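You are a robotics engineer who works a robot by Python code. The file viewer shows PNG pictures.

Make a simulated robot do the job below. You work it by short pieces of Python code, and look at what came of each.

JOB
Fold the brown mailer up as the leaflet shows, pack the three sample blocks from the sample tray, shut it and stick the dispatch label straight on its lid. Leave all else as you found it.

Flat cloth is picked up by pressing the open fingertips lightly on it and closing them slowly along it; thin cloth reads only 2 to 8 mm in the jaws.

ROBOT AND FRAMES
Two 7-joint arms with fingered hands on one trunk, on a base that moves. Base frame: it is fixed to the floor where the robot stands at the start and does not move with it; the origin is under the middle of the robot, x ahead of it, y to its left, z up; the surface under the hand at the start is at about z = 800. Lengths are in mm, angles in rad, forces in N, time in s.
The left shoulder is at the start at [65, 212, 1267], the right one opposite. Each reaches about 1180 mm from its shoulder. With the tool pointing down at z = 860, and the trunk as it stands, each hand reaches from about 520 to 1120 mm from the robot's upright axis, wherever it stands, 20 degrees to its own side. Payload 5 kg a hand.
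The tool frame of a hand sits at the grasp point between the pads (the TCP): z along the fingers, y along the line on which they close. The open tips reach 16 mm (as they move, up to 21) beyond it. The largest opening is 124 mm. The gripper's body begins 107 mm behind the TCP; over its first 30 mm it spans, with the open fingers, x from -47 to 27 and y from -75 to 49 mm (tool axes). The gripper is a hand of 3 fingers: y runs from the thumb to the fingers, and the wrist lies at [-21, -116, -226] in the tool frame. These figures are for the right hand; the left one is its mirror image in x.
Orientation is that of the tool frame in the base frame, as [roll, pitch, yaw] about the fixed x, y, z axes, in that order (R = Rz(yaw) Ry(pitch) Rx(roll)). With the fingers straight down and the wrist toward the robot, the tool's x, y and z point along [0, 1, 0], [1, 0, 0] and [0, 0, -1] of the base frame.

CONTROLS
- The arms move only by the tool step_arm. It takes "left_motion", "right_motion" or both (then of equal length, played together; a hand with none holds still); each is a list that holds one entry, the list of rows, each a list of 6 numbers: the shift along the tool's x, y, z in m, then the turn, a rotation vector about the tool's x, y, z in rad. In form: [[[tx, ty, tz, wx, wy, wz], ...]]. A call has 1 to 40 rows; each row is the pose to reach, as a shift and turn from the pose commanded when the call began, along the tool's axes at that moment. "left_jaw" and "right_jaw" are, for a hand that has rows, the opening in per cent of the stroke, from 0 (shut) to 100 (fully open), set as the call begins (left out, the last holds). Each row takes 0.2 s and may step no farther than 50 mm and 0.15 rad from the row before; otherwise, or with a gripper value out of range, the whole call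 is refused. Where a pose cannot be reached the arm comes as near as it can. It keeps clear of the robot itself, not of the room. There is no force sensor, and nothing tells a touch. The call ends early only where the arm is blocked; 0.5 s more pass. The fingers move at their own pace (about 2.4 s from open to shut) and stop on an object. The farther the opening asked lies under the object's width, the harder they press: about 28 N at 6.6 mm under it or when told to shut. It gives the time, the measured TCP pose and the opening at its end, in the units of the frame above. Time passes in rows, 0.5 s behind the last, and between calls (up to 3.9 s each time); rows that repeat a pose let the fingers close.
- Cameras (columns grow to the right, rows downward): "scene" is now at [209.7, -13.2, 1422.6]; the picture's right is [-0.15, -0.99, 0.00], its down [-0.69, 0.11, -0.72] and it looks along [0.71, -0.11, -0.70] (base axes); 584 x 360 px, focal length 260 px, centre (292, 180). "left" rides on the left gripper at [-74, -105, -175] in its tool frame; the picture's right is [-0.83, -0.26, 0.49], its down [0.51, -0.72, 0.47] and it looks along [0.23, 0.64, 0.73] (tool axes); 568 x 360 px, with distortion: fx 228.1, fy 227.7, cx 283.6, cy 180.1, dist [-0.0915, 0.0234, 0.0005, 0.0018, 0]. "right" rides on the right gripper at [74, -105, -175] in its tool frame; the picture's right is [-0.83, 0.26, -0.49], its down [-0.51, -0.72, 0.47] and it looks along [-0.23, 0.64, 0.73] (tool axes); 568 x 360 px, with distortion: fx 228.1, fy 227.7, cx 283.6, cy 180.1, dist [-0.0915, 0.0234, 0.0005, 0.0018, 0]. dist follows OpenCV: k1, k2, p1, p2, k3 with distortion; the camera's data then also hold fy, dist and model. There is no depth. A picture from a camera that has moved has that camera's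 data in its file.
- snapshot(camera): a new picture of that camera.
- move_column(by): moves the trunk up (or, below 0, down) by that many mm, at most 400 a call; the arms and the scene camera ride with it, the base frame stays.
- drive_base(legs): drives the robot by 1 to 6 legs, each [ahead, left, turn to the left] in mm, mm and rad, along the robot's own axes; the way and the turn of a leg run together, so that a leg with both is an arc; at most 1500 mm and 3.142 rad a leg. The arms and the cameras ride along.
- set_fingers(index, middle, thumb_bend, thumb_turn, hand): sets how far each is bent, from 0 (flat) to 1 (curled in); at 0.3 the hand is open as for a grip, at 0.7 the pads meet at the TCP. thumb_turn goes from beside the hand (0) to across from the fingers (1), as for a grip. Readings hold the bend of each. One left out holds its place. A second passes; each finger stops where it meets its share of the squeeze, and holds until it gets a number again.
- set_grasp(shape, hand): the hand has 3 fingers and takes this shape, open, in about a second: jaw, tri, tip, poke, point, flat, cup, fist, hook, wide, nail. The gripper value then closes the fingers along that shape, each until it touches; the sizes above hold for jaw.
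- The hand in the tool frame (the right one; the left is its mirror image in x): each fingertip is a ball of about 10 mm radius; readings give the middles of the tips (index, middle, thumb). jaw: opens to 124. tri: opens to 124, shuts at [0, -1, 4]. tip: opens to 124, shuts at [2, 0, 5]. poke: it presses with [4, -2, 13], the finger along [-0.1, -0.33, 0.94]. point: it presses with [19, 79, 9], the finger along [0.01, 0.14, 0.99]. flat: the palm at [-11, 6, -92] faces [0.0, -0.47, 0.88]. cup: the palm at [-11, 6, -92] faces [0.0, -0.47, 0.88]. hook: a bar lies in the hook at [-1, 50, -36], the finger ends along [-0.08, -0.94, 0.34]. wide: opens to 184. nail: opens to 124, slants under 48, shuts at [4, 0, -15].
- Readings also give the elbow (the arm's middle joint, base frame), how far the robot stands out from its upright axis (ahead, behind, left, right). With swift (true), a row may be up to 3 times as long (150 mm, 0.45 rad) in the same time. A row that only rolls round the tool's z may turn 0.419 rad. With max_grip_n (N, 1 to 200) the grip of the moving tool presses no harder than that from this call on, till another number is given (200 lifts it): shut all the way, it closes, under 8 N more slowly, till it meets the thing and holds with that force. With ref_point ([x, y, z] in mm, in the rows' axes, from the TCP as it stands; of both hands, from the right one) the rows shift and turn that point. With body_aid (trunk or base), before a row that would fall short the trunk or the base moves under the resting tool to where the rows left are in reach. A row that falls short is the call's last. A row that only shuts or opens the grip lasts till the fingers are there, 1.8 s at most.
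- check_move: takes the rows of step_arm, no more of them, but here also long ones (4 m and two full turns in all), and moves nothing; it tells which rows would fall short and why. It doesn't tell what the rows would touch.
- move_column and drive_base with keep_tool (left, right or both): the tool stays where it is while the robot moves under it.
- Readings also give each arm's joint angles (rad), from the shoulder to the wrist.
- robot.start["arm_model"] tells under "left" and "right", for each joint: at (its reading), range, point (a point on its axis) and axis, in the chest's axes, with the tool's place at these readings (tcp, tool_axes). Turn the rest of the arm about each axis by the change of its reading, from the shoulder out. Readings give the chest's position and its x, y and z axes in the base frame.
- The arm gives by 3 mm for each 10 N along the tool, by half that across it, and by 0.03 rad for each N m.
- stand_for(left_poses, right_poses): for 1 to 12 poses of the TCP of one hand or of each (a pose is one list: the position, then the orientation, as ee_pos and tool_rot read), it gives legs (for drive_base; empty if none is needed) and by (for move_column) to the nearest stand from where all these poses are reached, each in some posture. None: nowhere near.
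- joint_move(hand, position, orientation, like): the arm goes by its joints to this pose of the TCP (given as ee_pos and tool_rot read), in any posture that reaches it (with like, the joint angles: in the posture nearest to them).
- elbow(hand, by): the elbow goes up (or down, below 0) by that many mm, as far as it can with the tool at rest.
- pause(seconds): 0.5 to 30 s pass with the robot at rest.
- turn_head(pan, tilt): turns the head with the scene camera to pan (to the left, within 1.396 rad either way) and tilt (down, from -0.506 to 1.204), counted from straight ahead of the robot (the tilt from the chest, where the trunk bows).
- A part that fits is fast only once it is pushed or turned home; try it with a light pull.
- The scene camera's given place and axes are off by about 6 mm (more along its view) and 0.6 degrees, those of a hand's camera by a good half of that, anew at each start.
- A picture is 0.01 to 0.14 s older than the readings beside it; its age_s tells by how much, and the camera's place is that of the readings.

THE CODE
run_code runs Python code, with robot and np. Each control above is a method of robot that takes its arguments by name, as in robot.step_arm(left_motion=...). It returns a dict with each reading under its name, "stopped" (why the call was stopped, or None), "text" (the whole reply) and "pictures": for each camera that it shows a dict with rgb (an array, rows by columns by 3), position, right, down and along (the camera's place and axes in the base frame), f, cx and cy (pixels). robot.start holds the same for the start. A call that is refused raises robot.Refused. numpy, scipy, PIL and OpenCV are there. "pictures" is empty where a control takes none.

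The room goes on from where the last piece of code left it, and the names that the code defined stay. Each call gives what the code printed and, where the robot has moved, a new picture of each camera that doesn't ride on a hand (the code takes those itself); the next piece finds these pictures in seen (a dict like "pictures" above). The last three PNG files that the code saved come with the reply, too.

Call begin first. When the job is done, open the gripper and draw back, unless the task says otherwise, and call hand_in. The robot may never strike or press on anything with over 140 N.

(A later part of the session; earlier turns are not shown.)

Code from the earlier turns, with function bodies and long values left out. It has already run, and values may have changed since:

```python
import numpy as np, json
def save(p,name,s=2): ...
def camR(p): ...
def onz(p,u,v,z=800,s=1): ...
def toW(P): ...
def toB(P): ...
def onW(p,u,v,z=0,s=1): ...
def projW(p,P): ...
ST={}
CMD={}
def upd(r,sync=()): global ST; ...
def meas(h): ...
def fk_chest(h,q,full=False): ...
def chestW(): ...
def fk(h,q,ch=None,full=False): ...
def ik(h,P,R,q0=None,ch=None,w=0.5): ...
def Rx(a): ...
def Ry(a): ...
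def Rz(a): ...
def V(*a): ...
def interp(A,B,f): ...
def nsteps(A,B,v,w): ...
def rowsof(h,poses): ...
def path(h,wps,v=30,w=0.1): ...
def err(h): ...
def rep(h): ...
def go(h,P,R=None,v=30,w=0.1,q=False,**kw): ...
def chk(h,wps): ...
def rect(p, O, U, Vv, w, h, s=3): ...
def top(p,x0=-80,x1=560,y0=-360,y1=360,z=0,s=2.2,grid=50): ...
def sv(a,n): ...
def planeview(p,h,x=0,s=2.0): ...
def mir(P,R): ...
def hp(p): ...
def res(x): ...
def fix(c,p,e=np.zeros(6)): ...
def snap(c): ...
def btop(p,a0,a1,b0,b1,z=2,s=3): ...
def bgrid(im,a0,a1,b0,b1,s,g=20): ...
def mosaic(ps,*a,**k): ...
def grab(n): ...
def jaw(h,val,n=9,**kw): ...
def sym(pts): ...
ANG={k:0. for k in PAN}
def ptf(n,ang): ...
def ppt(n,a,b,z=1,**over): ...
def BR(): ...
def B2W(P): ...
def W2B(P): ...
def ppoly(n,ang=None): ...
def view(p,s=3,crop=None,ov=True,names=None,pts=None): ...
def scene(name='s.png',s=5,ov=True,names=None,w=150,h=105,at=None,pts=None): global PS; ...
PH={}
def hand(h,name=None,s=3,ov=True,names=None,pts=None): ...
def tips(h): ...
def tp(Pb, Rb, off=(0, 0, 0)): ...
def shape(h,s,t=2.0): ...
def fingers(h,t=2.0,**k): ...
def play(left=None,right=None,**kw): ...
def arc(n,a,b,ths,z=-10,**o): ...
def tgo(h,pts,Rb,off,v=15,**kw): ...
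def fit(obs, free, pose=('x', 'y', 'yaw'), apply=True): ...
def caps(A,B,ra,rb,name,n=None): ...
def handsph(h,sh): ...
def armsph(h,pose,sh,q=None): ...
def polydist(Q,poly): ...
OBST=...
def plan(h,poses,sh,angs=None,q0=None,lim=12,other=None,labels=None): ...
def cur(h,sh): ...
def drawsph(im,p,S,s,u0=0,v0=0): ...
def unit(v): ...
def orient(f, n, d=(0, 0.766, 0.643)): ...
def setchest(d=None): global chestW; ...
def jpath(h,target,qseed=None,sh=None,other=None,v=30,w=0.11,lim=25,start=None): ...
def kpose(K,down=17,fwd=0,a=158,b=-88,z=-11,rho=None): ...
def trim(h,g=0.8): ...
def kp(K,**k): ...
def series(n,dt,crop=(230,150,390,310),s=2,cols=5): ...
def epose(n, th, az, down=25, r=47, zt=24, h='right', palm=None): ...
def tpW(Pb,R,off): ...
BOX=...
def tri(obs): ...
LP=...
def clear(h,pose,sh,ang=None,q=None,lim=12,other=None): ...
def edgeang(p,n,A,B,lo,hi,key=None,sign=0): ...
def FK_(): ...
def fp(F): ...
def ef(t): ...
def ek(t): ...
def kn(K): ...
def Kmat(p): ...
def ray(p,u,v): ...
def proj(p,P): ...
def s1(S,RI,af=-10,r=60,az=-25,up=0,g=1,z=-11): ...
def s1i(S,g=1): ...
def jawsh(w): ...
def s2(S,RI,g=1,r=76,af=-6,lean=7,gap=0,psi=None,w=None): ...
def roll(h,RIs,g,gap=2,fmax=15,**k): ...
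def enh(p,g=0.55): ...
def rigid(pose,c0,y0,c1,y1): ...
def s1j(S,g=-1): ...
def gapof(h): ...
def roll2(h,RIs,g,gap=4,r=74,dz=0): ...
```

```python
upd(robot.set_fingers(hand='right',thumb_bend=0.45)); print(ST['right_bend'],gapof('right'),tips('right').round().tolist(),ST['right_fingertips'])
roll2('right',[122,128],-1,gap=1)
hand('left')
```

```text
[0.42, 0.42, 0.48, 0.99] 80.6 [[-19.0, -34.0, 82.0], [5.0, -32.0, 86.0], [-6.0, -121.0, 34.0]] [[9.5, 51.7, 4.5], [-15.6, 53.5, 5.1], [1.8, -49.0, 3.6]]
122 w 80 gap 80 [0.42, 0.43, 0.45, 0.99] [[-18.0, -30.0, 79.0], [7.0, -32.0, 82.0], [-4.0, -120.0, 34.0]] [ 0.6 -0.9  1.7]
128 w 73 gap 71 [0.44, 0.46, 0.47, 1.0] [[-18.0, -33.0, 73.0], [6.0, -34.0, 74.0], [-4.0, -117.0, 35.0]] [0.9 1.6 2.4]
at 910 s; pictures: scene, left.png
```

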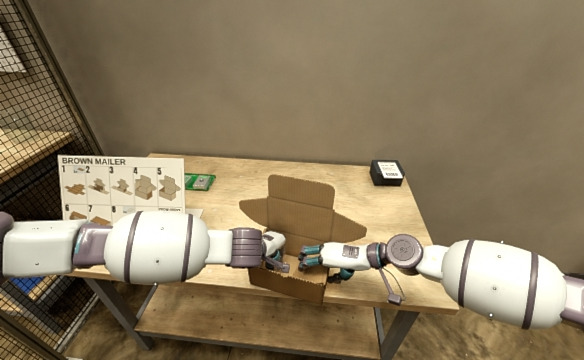

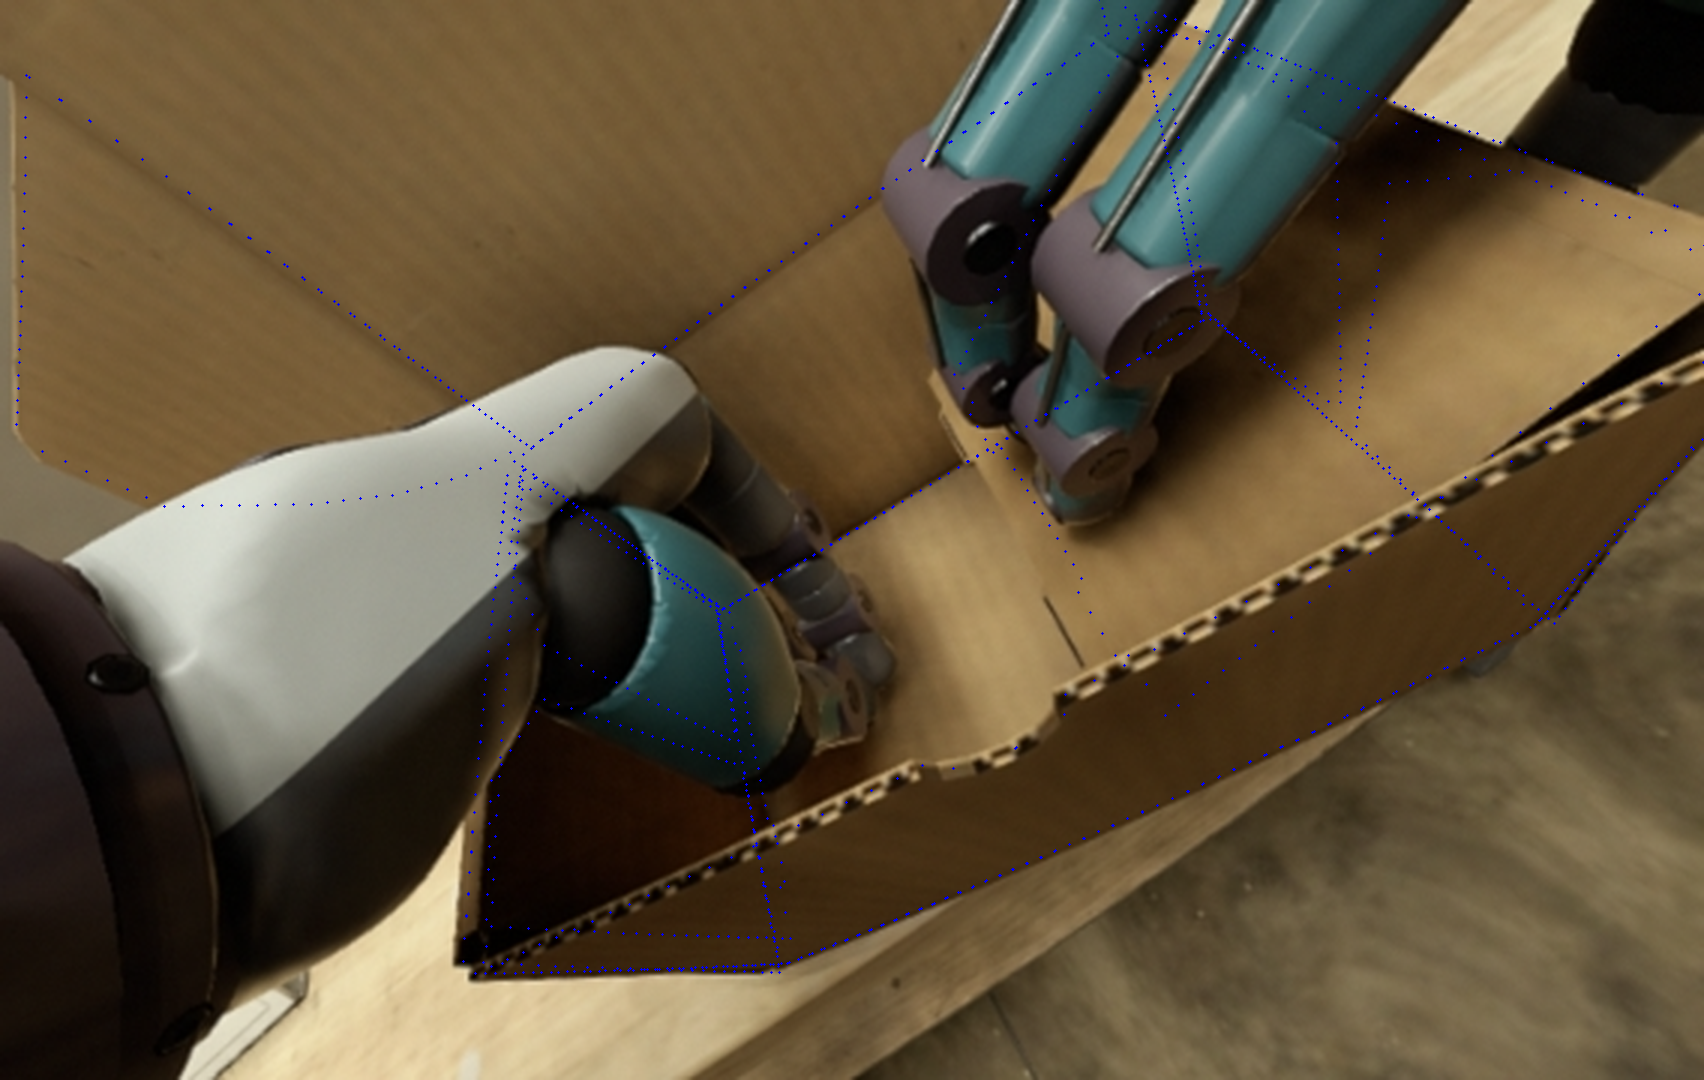

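```python
roll2('right',[134,140,146,152,158,163],-1,gap=2)
rep('right'); hand('left')
```

```text
134 w 68 gap 64 [0.47, 0.48, 0.49, 1.0] [[-19.0, -39.0, 66.0], [5.0, -40.0, 68.0], [-6.0, -118.0, 35.0]] [-0.   0.8  3.3]
140 w 61 gap 56 [0.5, 0.51, 0.52, 1.0] [[-17.0, -44.0, 57.0], [7.0, -46.0, 61.0], [-6.0, -117.0, 34.0]] [1.3 0.3 2.3]
146 w 54 gap 46 [0.53, 0.54, 0.56, 1.0] [[-20.0, -52.0, 53.0], [4.0, -52.0, 56.0], [-11.0, -117.0, 36.0]] [-1.3 -0.   3.7]
152 w 47 gap 42 [0.54, 0.55, 0.57, 1.0] [[-20.0, -55.0, 48.0], [4.0, -58.0, 50.0], [-10.0, -118.0, 36.0]] [-1.1 -0.   3.1]
158 w 40 gap 43 [0.56, 0.57, 0.57, 1.0] [[-18.0, -62.0, 42.0], [5.0, -63.0, 44.0], [-8.0, -126.0, 33.0]] [ 0.1 -0.6  2.4]
163 w 34 gap 23 [0.61, 0.6, 0.61, 1.0] [[-17.0, -71.0, 38.0], [6.0, -70.0, 41.0], [-8.0, -115.0, 35.0]] [1.4 0.7 2.4]
right P [  24.  -103.3   40.7] err [1.4 0.7 2.4] [ 0.2  0.2 -0.3] w 28.4 q [1.735, 0.757, -2.065, 1.861, -1.681, 0.26, 2.773]
at 918 s; pictures: scene, left.png
```

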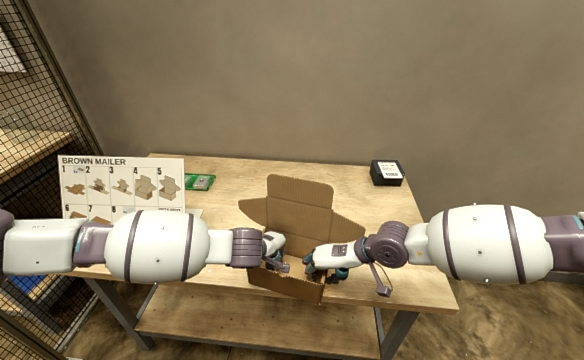

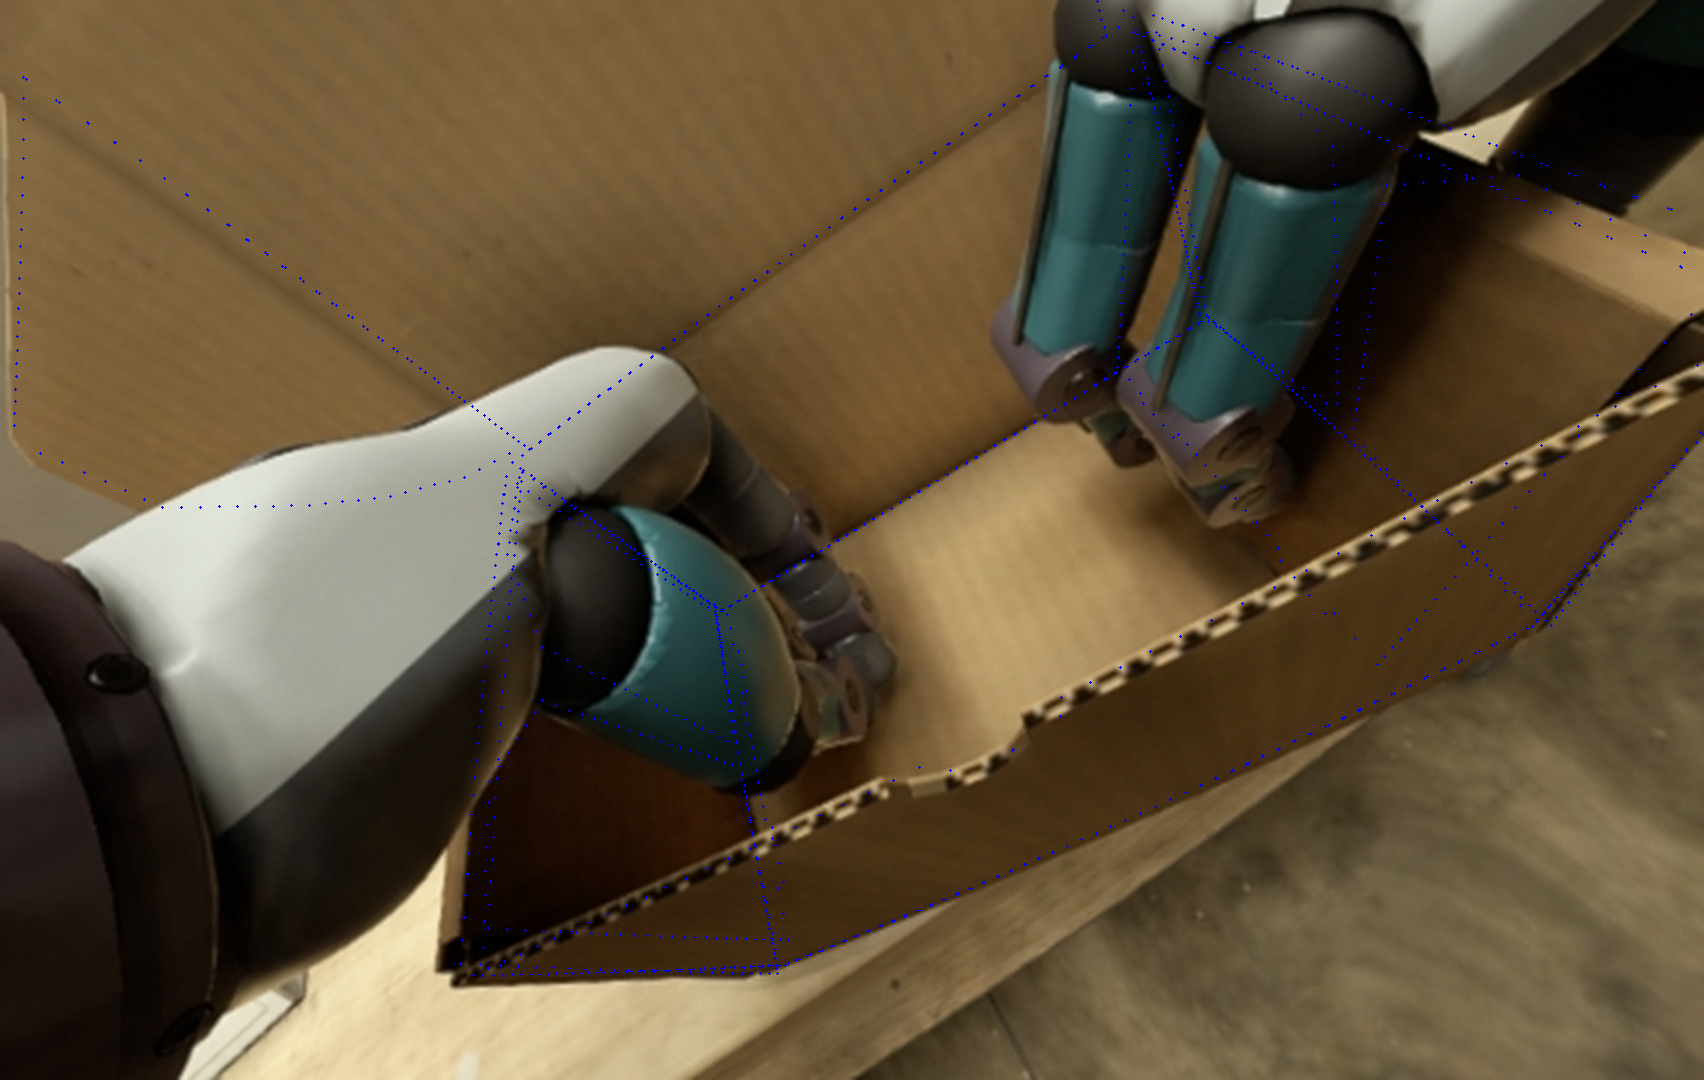

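```python
P,R=CMD['right']; d=Rz(BOX['yaw'])@V(0,-6,0)
play(right=[(P+d*f+V(0,0,1*f),R) for f in (0.3,0.6,0.8,1,1,1,1,1)],right_jaw=0,max_grip_n=200)
print(ST['right_grip_width'],gapof('right'),tips('right').round().tolist(),err('right'))
for dz in (2,2):
    go('right',CMD['right'][0]+V(0,0,dz),R,v=2,q=True); jaw('right',0,n=3); print(ST['right_grip_width'],gapof('right'),tips('right').round().tolist(),err('right'))
hand('left')
```

```text
14.2 3.0500000000000007 [[-16.0, -89.0, 38.0], [6.0, -87.0, 41.0], [-8.0, -112.0, 38.0]] (array([1.2, 0.4, 1.1]), array([ 0.3,  0.2, -0.3]))
12.3 3.25 [[-16.0, -87.0, 38.0], [8.0, -86.0, 42.0], [-9.0, -111.0, 38.0]] (array([ 2.3,  0.9, -0. ]), array([ 0.1,  0.2, -0.3]))
12.3 3.200000000000003 [[-18.0, -88.0, 40.0], [7.0, -87.0, 44.0], [-11.0, -112.0, 40.0]] (array([ 0.8,  0.6, -0.1]), array([0. , 0.1, 0. ]))
at 922 s; pictures: scene, left.png
```

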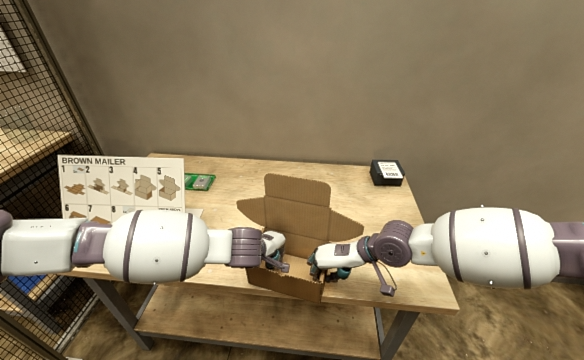

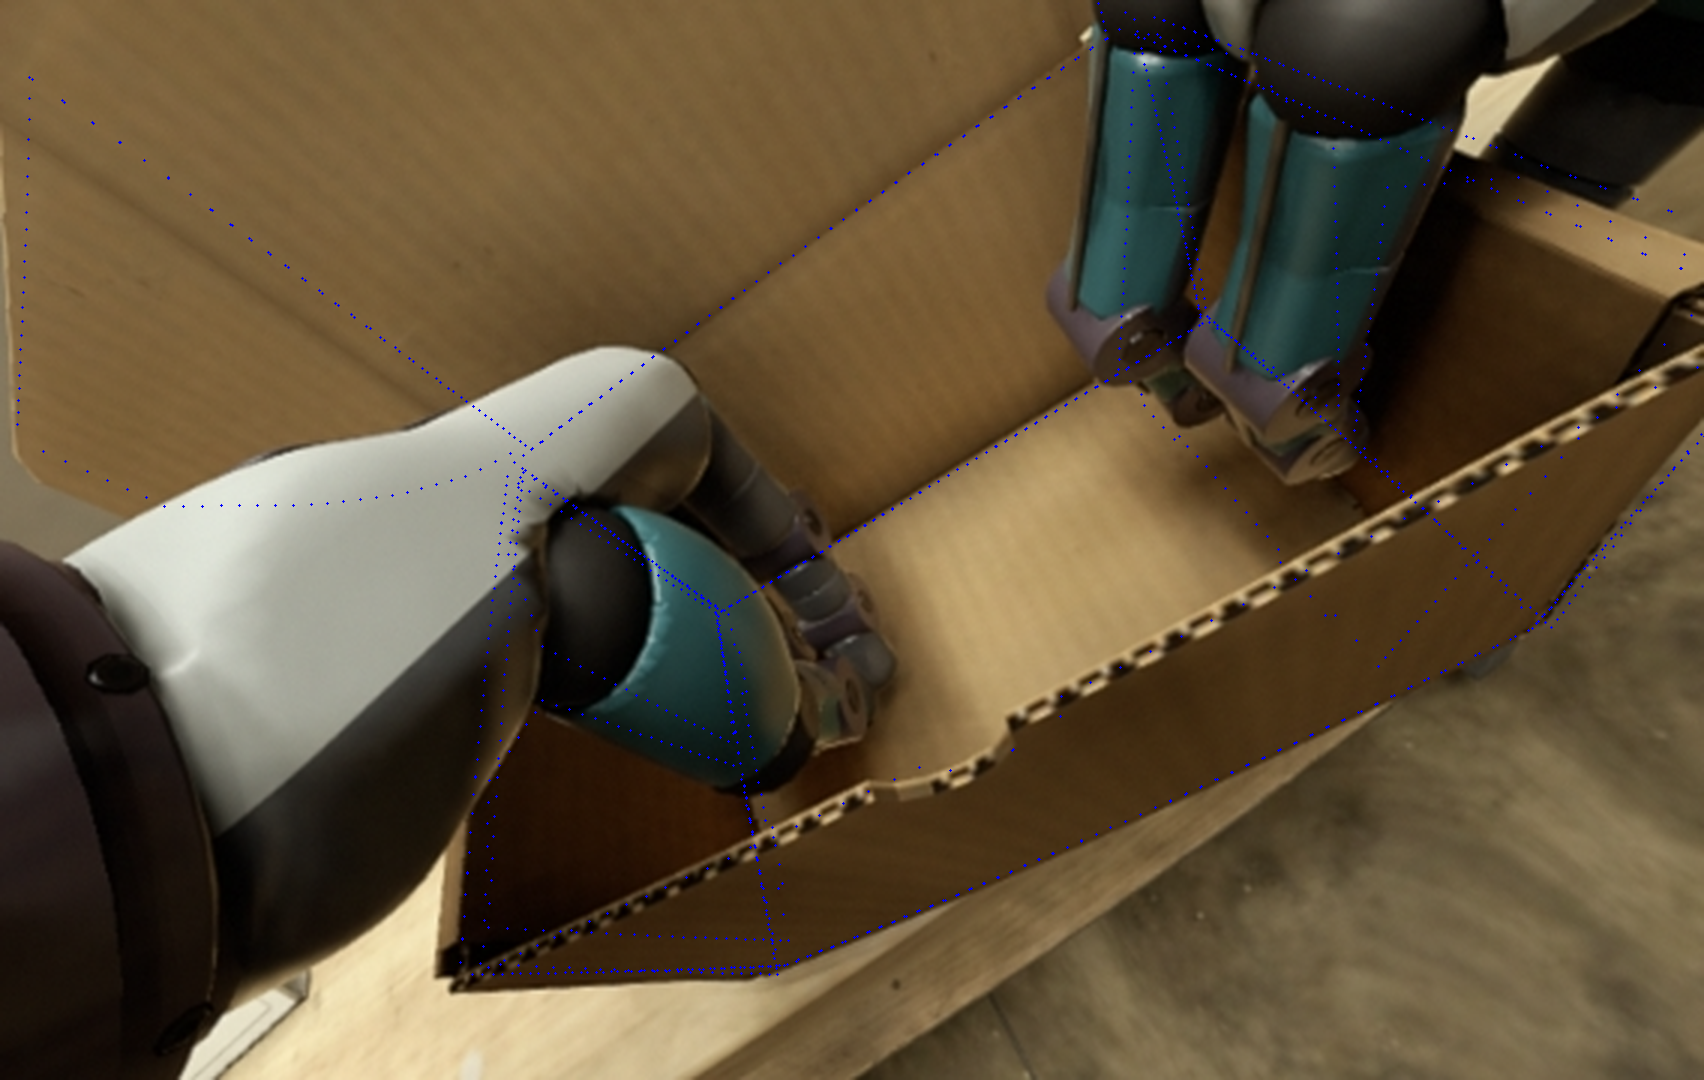

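```python
go('right',CMD['right'][0]+V(0,0,-7),R,v=2); jaw('right',0,n=2); print(gapof('right'),err('right'))
print(jaw('right',35,n=8)); rep('right'); rep('left')
hand('left',ov=False); hand('right',ov=False)
```

```text
right P [  22.5 -109.4   38.9] err [1.  0.5 2.6] [ 0.2  0.1 -0.1] w 12.3 q [1.688, 0.787, -2.0, 1.862, -1.658, 0.302, 2.71]
3.200000000000003 (array([0.9, 0.6, 2.6]), array([ 0.2,  0.1, -0.1]))
42.7
right P [  22.  -108.9   37.9] err [0.6 1.  1.6] [0.2 0.2 0.2] w 42.7 q [1.688, 0.785, -2.0, 1.861, -1.655, 0.302, 2.705]
left P [58.4 43.4 17.3] err [ 1.6 -0.5  4.3] [-0.3 -0.1  0.1] w 0.3 q [1.468, 0.82, -1.756, 1.957, 0.463, -1.0, 1.346]
at 927 s; pictures: scene, left.png, right.png
```

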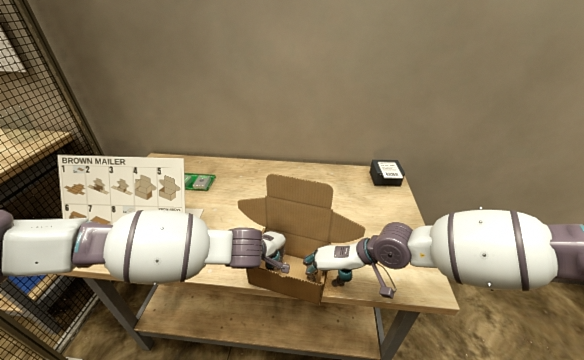

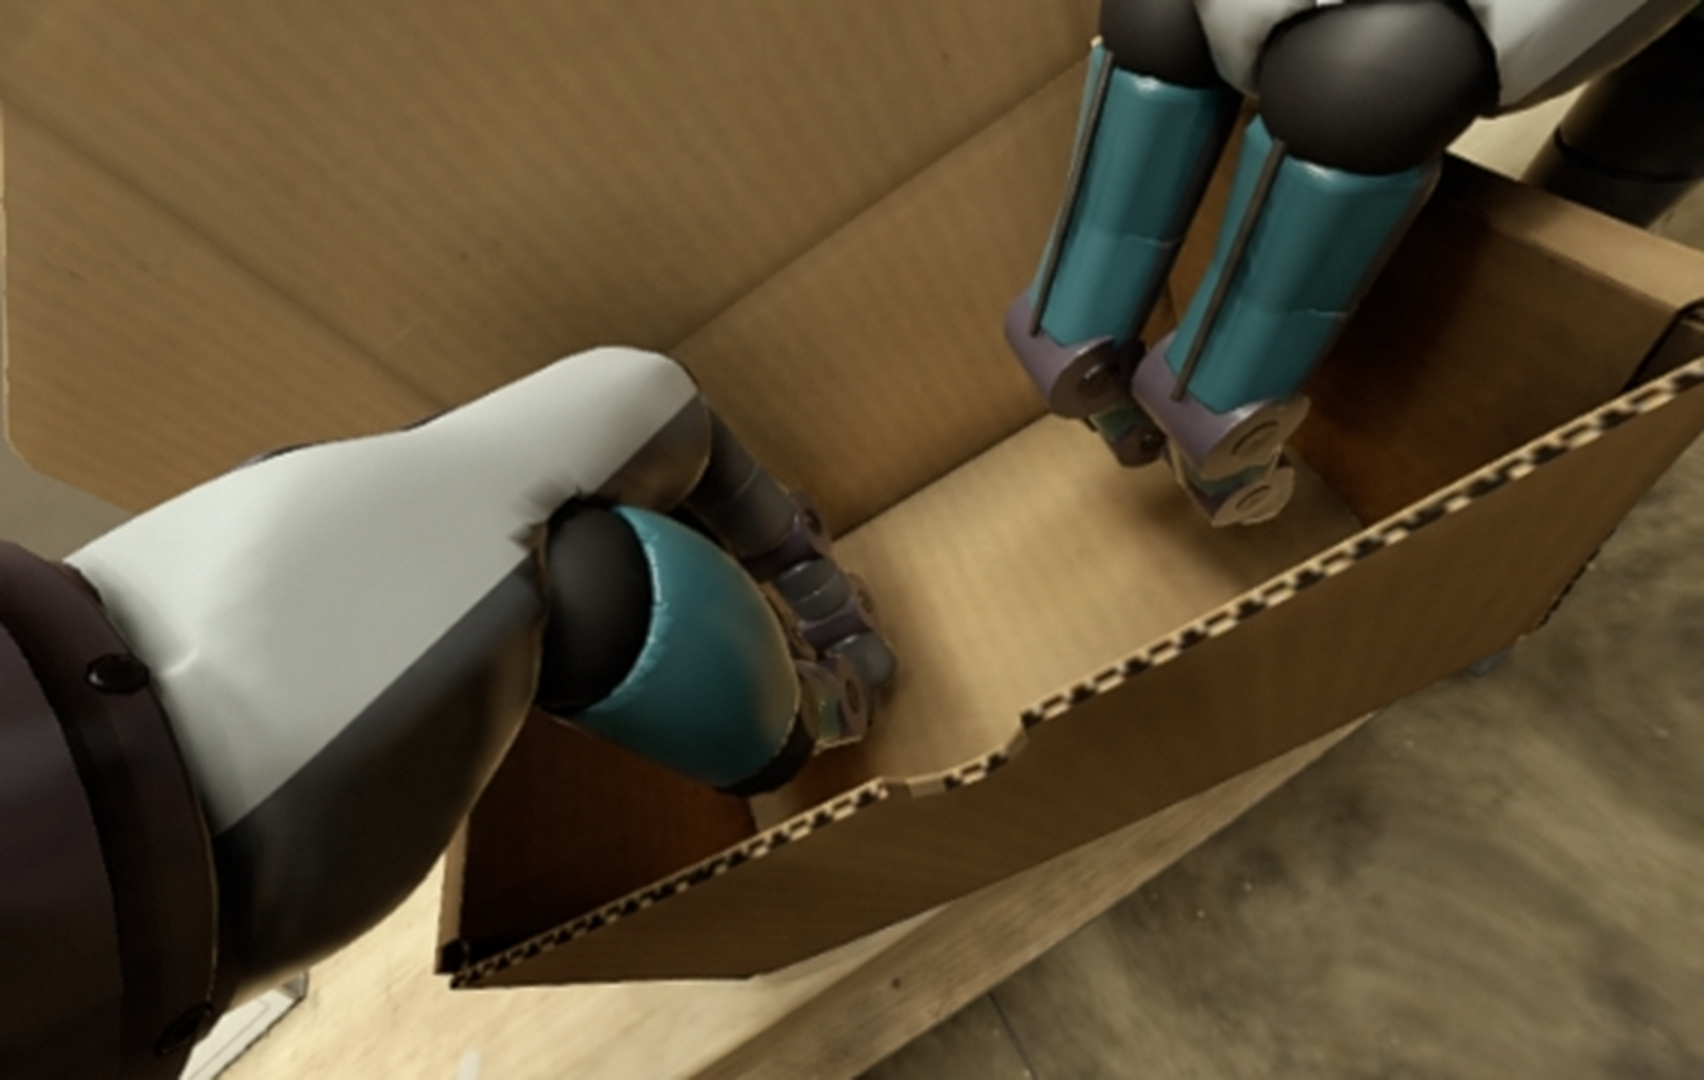

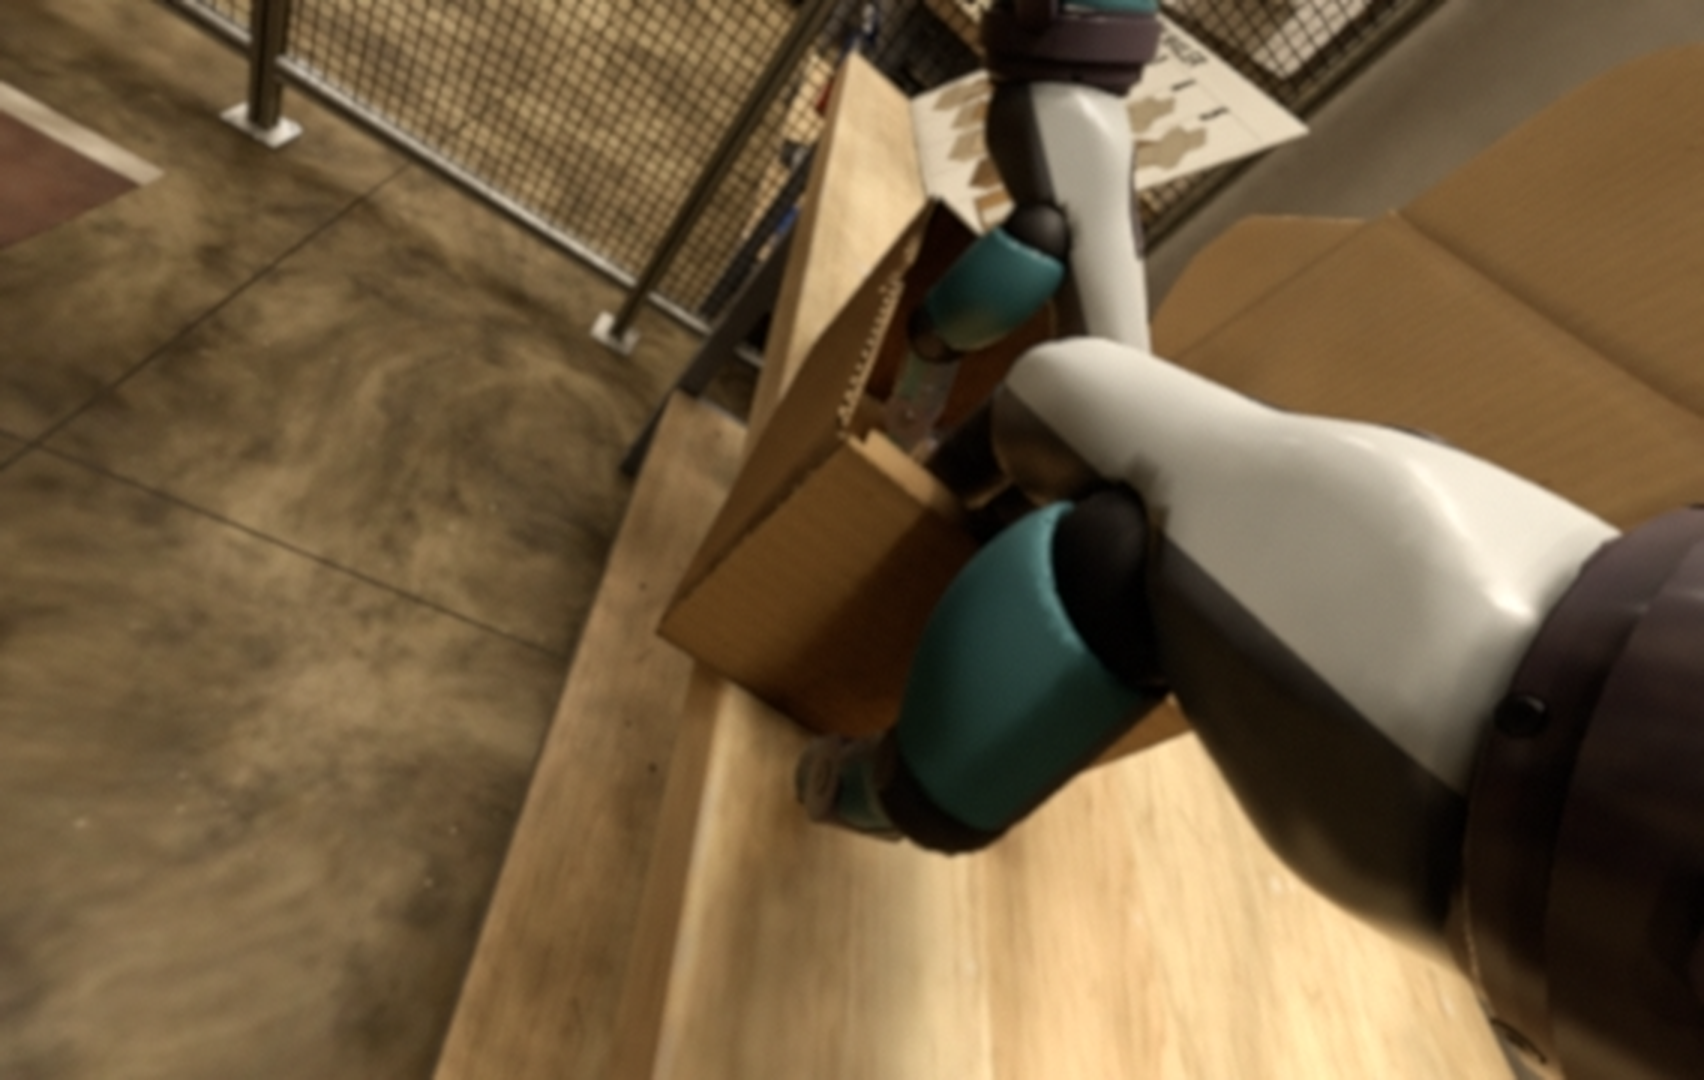

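```python
ANG.update(Sr=90,Rr=90,Ir=90,eFr=90,eKr=90)
fit([(PH['left'],3,[('F',-169,105,455,987),('base',-66.5,108,750,977),('base',-66.5,-108,1535,635),('F',-169,11,885,785),('F',-169,-11,1025,718),('K',170,-97.5,1096,42)]),(PH['right'],3,[('base',-67.5,-109,657,632),('F',-169,-105,842,428),('F',-169,105,937,200),('L',300,97.5,1395,212)])],['F','K'])
B0=dict(c=BOX['c'].copy(),yaw=BOX['yaw']); tc,ty=V(115,-120,0),0.0
fs=np.linspace(0,1,25)[1:]
seq={h:[rigid(CMD[h],B0['c'],B0['yaw'],B0['c']+(tc-B0['c'])*f,B0['yaw']+(ty-B0['yaw'])*f) for f in fs] for h in ('left','right')}
for h in seq: plan(h,seq[h][::6]+[seq[h][-1]],'shut',lim=-100); chk(h,seq[h])
print(tips('right'))
```

```text
res px [-1.  -1.4  4.1 -0.3 -1.7  0.5  0.4 -0.1  0.3 -0.4 -0.8  1.5 -3.4  0.2 -2.7 -0.3 -1.8 -0.7 -2.   0.5]
BOX {'c': array([48.9, -7.2,  0. ]), 'yaw': np.float64(-11.1)} {'F': np.float64(88.1), 'K': np.float64(87.2)}
0 e0 [ 1.5  0.8 -1.8  1.9  0.5 -1.   1.4] el [-218.  462.  392.] 
1 e0 [ 1.5  0.7 -1.7  1.9  0.5 -1.1  1.4] el [-198.  435.  383.] 
2 e0 [ 1.5  0.7 -1.7  1.9  0.5 -1.1  1.4] el [-179.  407.  374.] 
3 e0 [ 1.5  0.6 -1.7  1.8  0.5 -1.2  1.5] el [-163.  378.  366.] 
4 e0 [ 1.5  0.5 -1.7  1.8  0.5 -1.2  1.5] el [-150.  352.  360.] 
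every row is in reach
left fingertips at the last pose, as now bent (base frame): [[956.0, 199.0, 811.0], [980.0, 207.0, 812.0], [965.0, 209.0, 814.0]]
0 e0 [ 1.7  0.8 -2.   1.9 -1.6  0.3  2.7] el [-189. -600.  458.] 
1 e0 [ 1.6  0.8 -1.9  1.8 -1.4  0.4  2.3] el [-209. -614.  435.] 
2 e0 [ 1.5  0.9 -1.8  1.7 -1.2  0.5  2.1] el [-220. -621.  421.] 
3 e0 [ 1.5  0.9 -1.7  1.6 -1.1  0.6  1.9] el [-225. -622.  412.] 
4 e0 [ 1.5  0.9 -1.6  1.5 -1.   0.7  1.8] el [-225. -620.  406.] 
every row is in reach
right fingertips at the last pose, as now bent (base frame): [[839.0, 195.0, 837.0], [843.0, 172.0, 839.0], [779.0, 174.0, 831.0]]
[[ -15.2  -73.4   36.7]
 [   8.1  -73.1   39.4]
 [  -5.9 -136.1   30.7]]
at 927 s; pictures: scene
```

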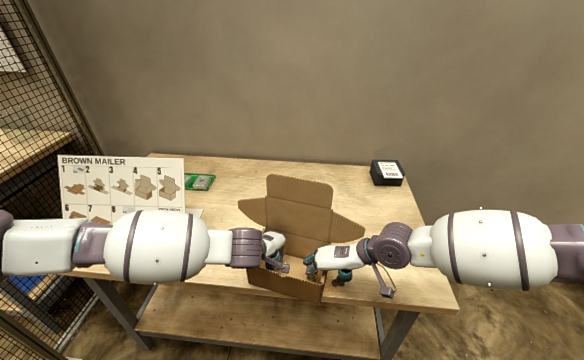

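```python
print(jaw('right',0,n=9,max_grip_n=14),gapof('right'))
go('left',CMD['left'][0]+V(0,0,2.5),v=2)
seq={h:[rigid(CMD[h],B0['c'],B0['yaw'],B0['c']+(tc-B0['c'])*f,B0['yaw']+(ty-B0['yaw'])*f) for f in fs] for h in ('left','right')}
play(**seq); rep('left');rep('right')
BOX['c']=tc.copy();BOX['yaw']=ty
print(jaw('right',35,n=8,max_grip_n=200))
scene(); hand('left')
```

```text
6.2 3.849999999999998
left P [57.8 43.3 18.1] err [ 1.  -0.6  2.6] [-0.2  0.1  0.1] w 0.3 q [1.47, 0.82, -1.756, 1.96, 0.464, -1.004, 1.344]
left P [114.2 -70.   19.1] err [ 1.2 -1.6  3.6] [-0.3 -0.  -0. ] w 0.3 q [1.45, 0.531, -1.682, 1.756, 0.494, -1.215, 1.499]
right P [ 108.  -226.5   37.2] err [ 0.2 -0.4  0.9] [ 0.1 -0.1 -0.2] w 6.3 q [1.496, 0.855, -1.662, 1.529, -1.005, 0.721, 1.761]
44.8
at 940 s; pictures: scene, s.png, left.png
```

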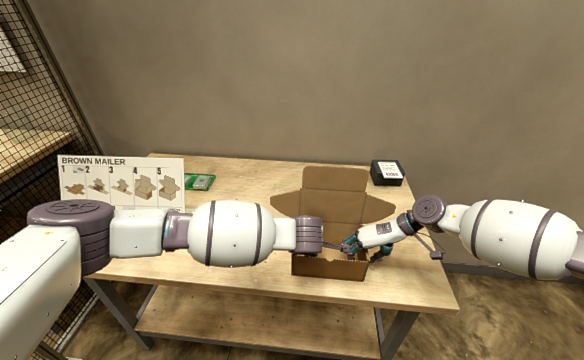

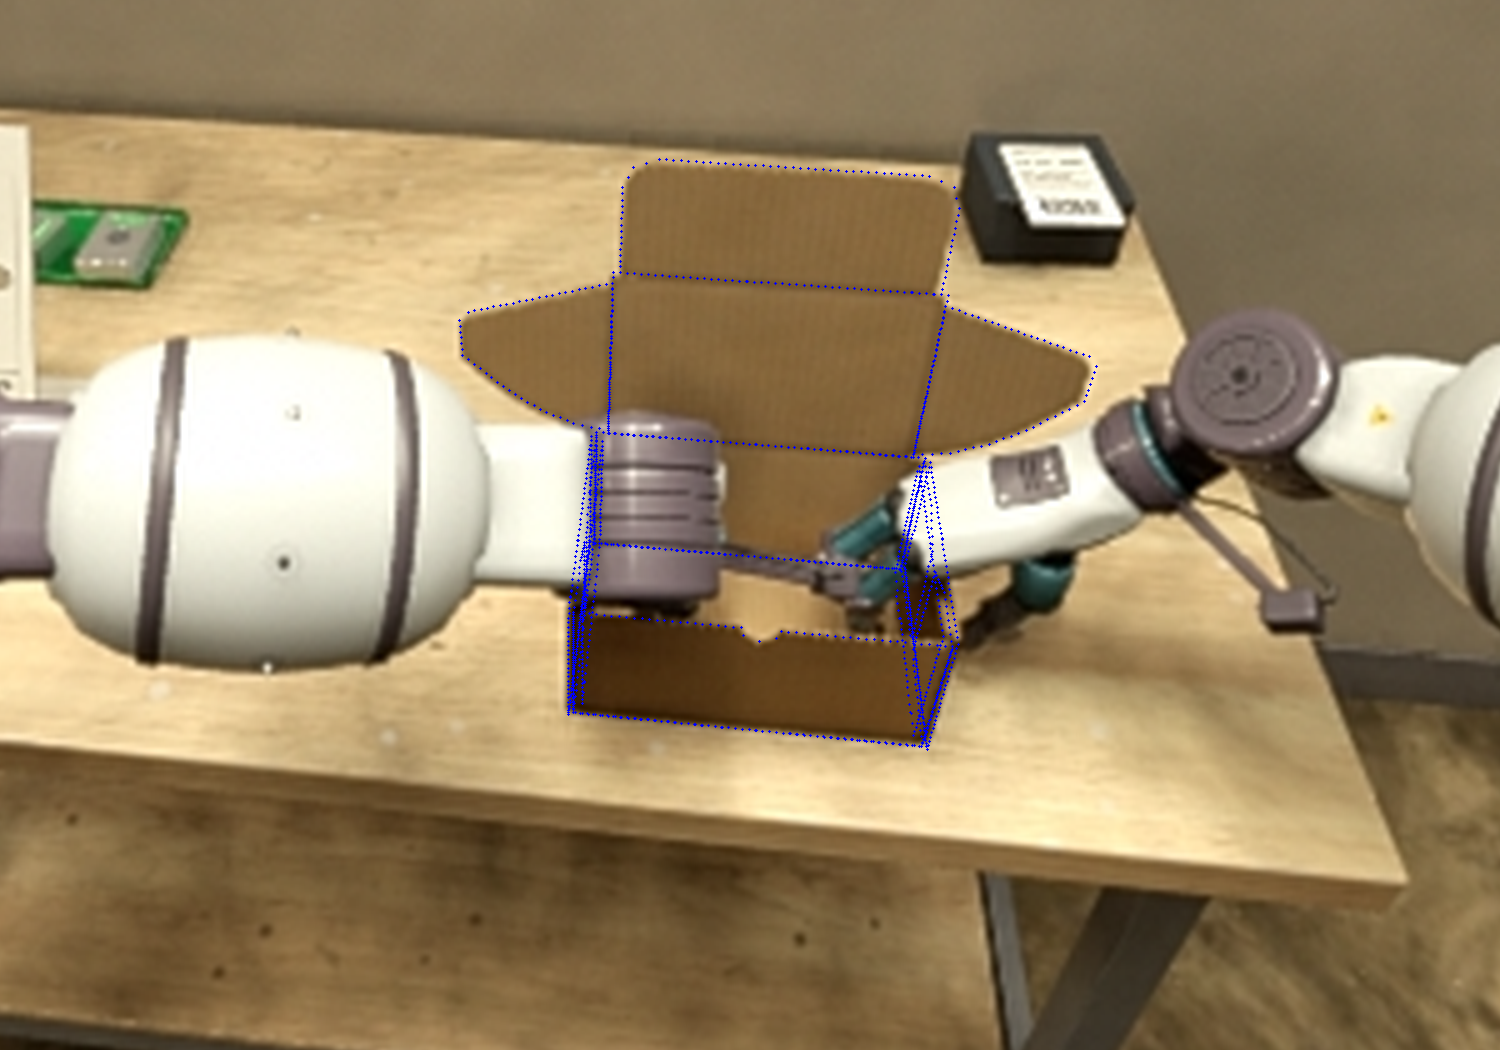

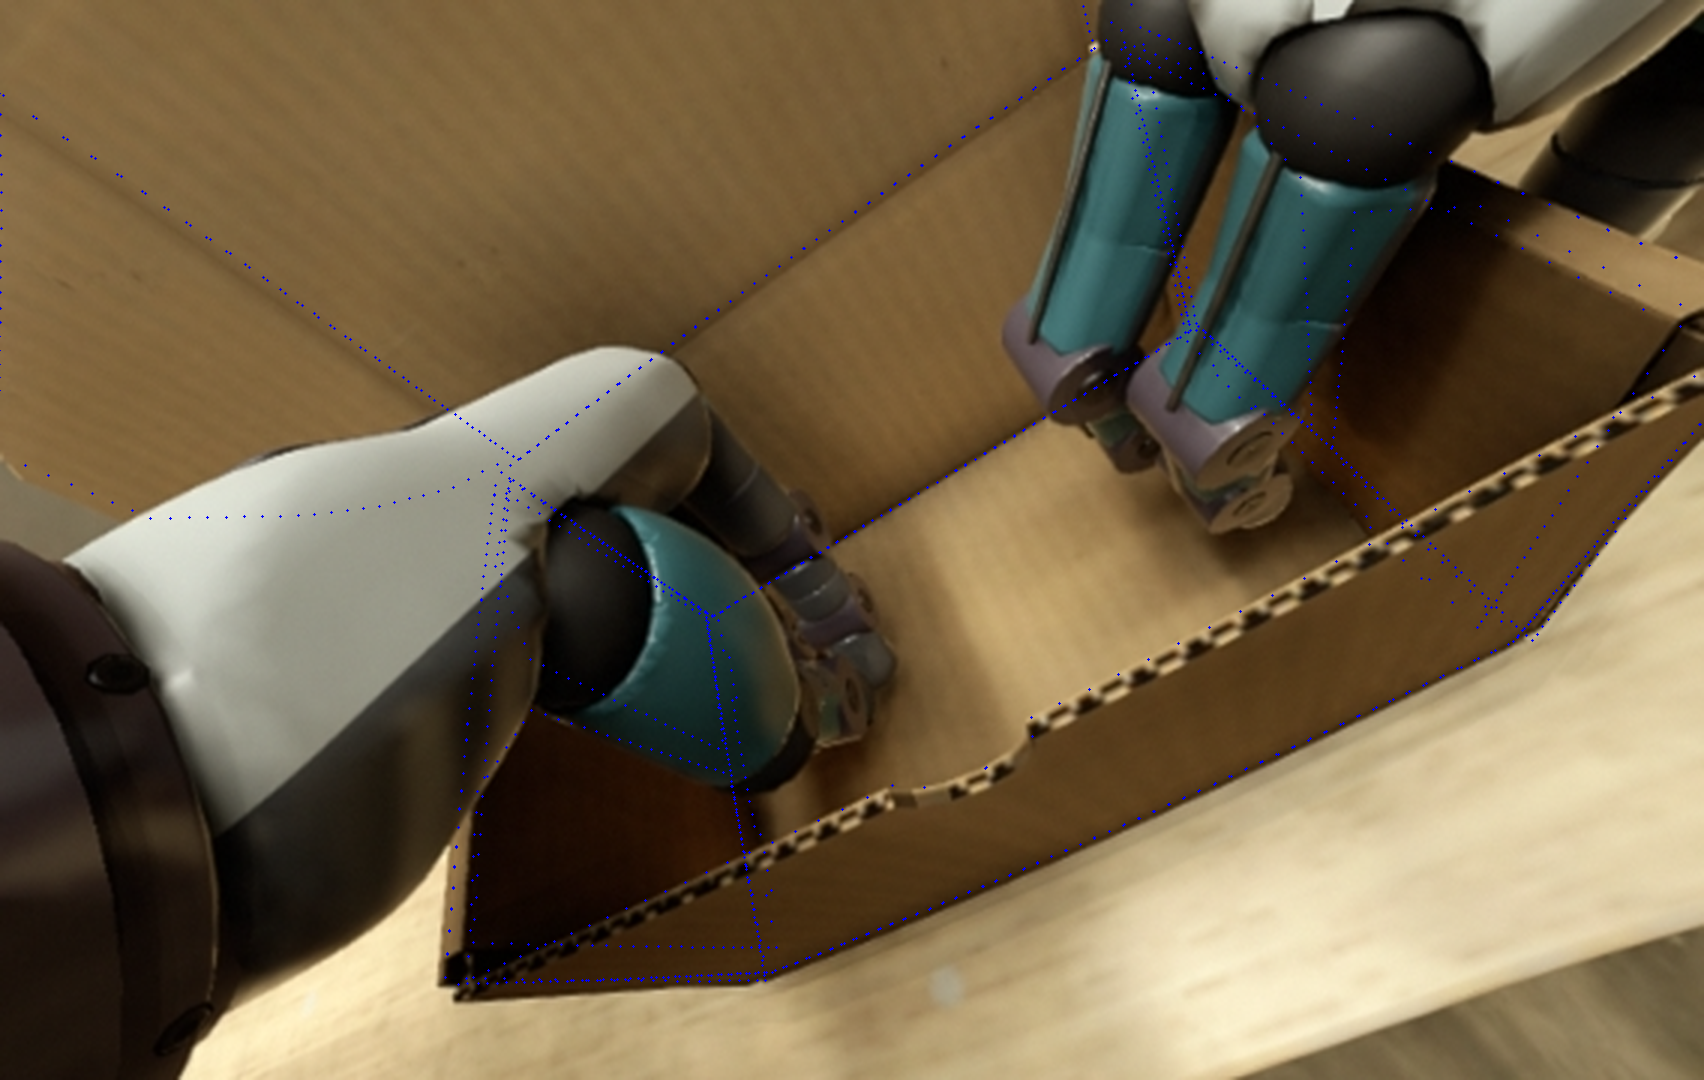

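```python
P,R=CMD['right']; go('right',P+V(0,0,115),R,v=20); go('right',P+V(-60,-110,130),R,v=25)
P,R=CMD['left']; go('left',P+V(0,0,10),R,v=5); go('left',P+V(0,0,150),R,v=20); go('left',P+V(-60,120,170),R,v=25)
scene()
print(OBST); print(LP.min(0),LP.max(0),LP.shape)
p=snap('scene'); sv(top(p,330,620,280,640,z=15,s=4,grid=50),'t.png')
```

```text
right P [ 107.3 -226.7  153.8] err [-0.4 -0.6  2.5] [ 0.1 -0.1 -0.2] w 44.8 q [1.663, 0.925, -1.669, 1.658, -1.018, 0.796, 1.916]
right P [  47.4 -336.9  168.3] err [-0.4 -0.7  2. ] [ 0.2 -0.  -0.1] w 44.8 q [1.634, 1.159, -1.623, 1.765, -0.962, 0.883, 1.789]
left P [112.3 -69.8  26.8] err [-0.6 -1.4  1.3] [-0.3 -0.  -0. ] w 0.3 q [1.456, 0.538, -1.674, 1.773, 0.501, -1.229, 1.497]
left P [114.2 -69.9 168.8] err [ 1.3 -1.4  3.3] [-0.3 -0.  -0. ] w 0.3 q [1.616, 0.579, -1.587, 1.911, 0.693, -1.372, 1.435]
left P [ 53.1  51.9 188.2] err [0.2 0.3 2.7] [-0.3 -0.  -0. ] w 0.3 q [1.621, 0.878, -1.585, 2.154, 0.703, -1.333, 1.395]
{'table': (array([  -5., -475., -110.]), array([680., 790.,   0.])), 'disp': (array([ 522., -452.,    0.]), array([ 660., -325.,   75.])), 'wall': (array([  700., -2000.,  -800.]), array([ 900., 2000., 2000.])), 'fence': (array([-2000.,   930.,  -800.]), array([ 900., 1000., 2000.]))}
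[ 85.4 343.    0. ] [290.2 778.  290. ] (5400, 3)
at 948 s; pictures: scene, s.png, t.png
```

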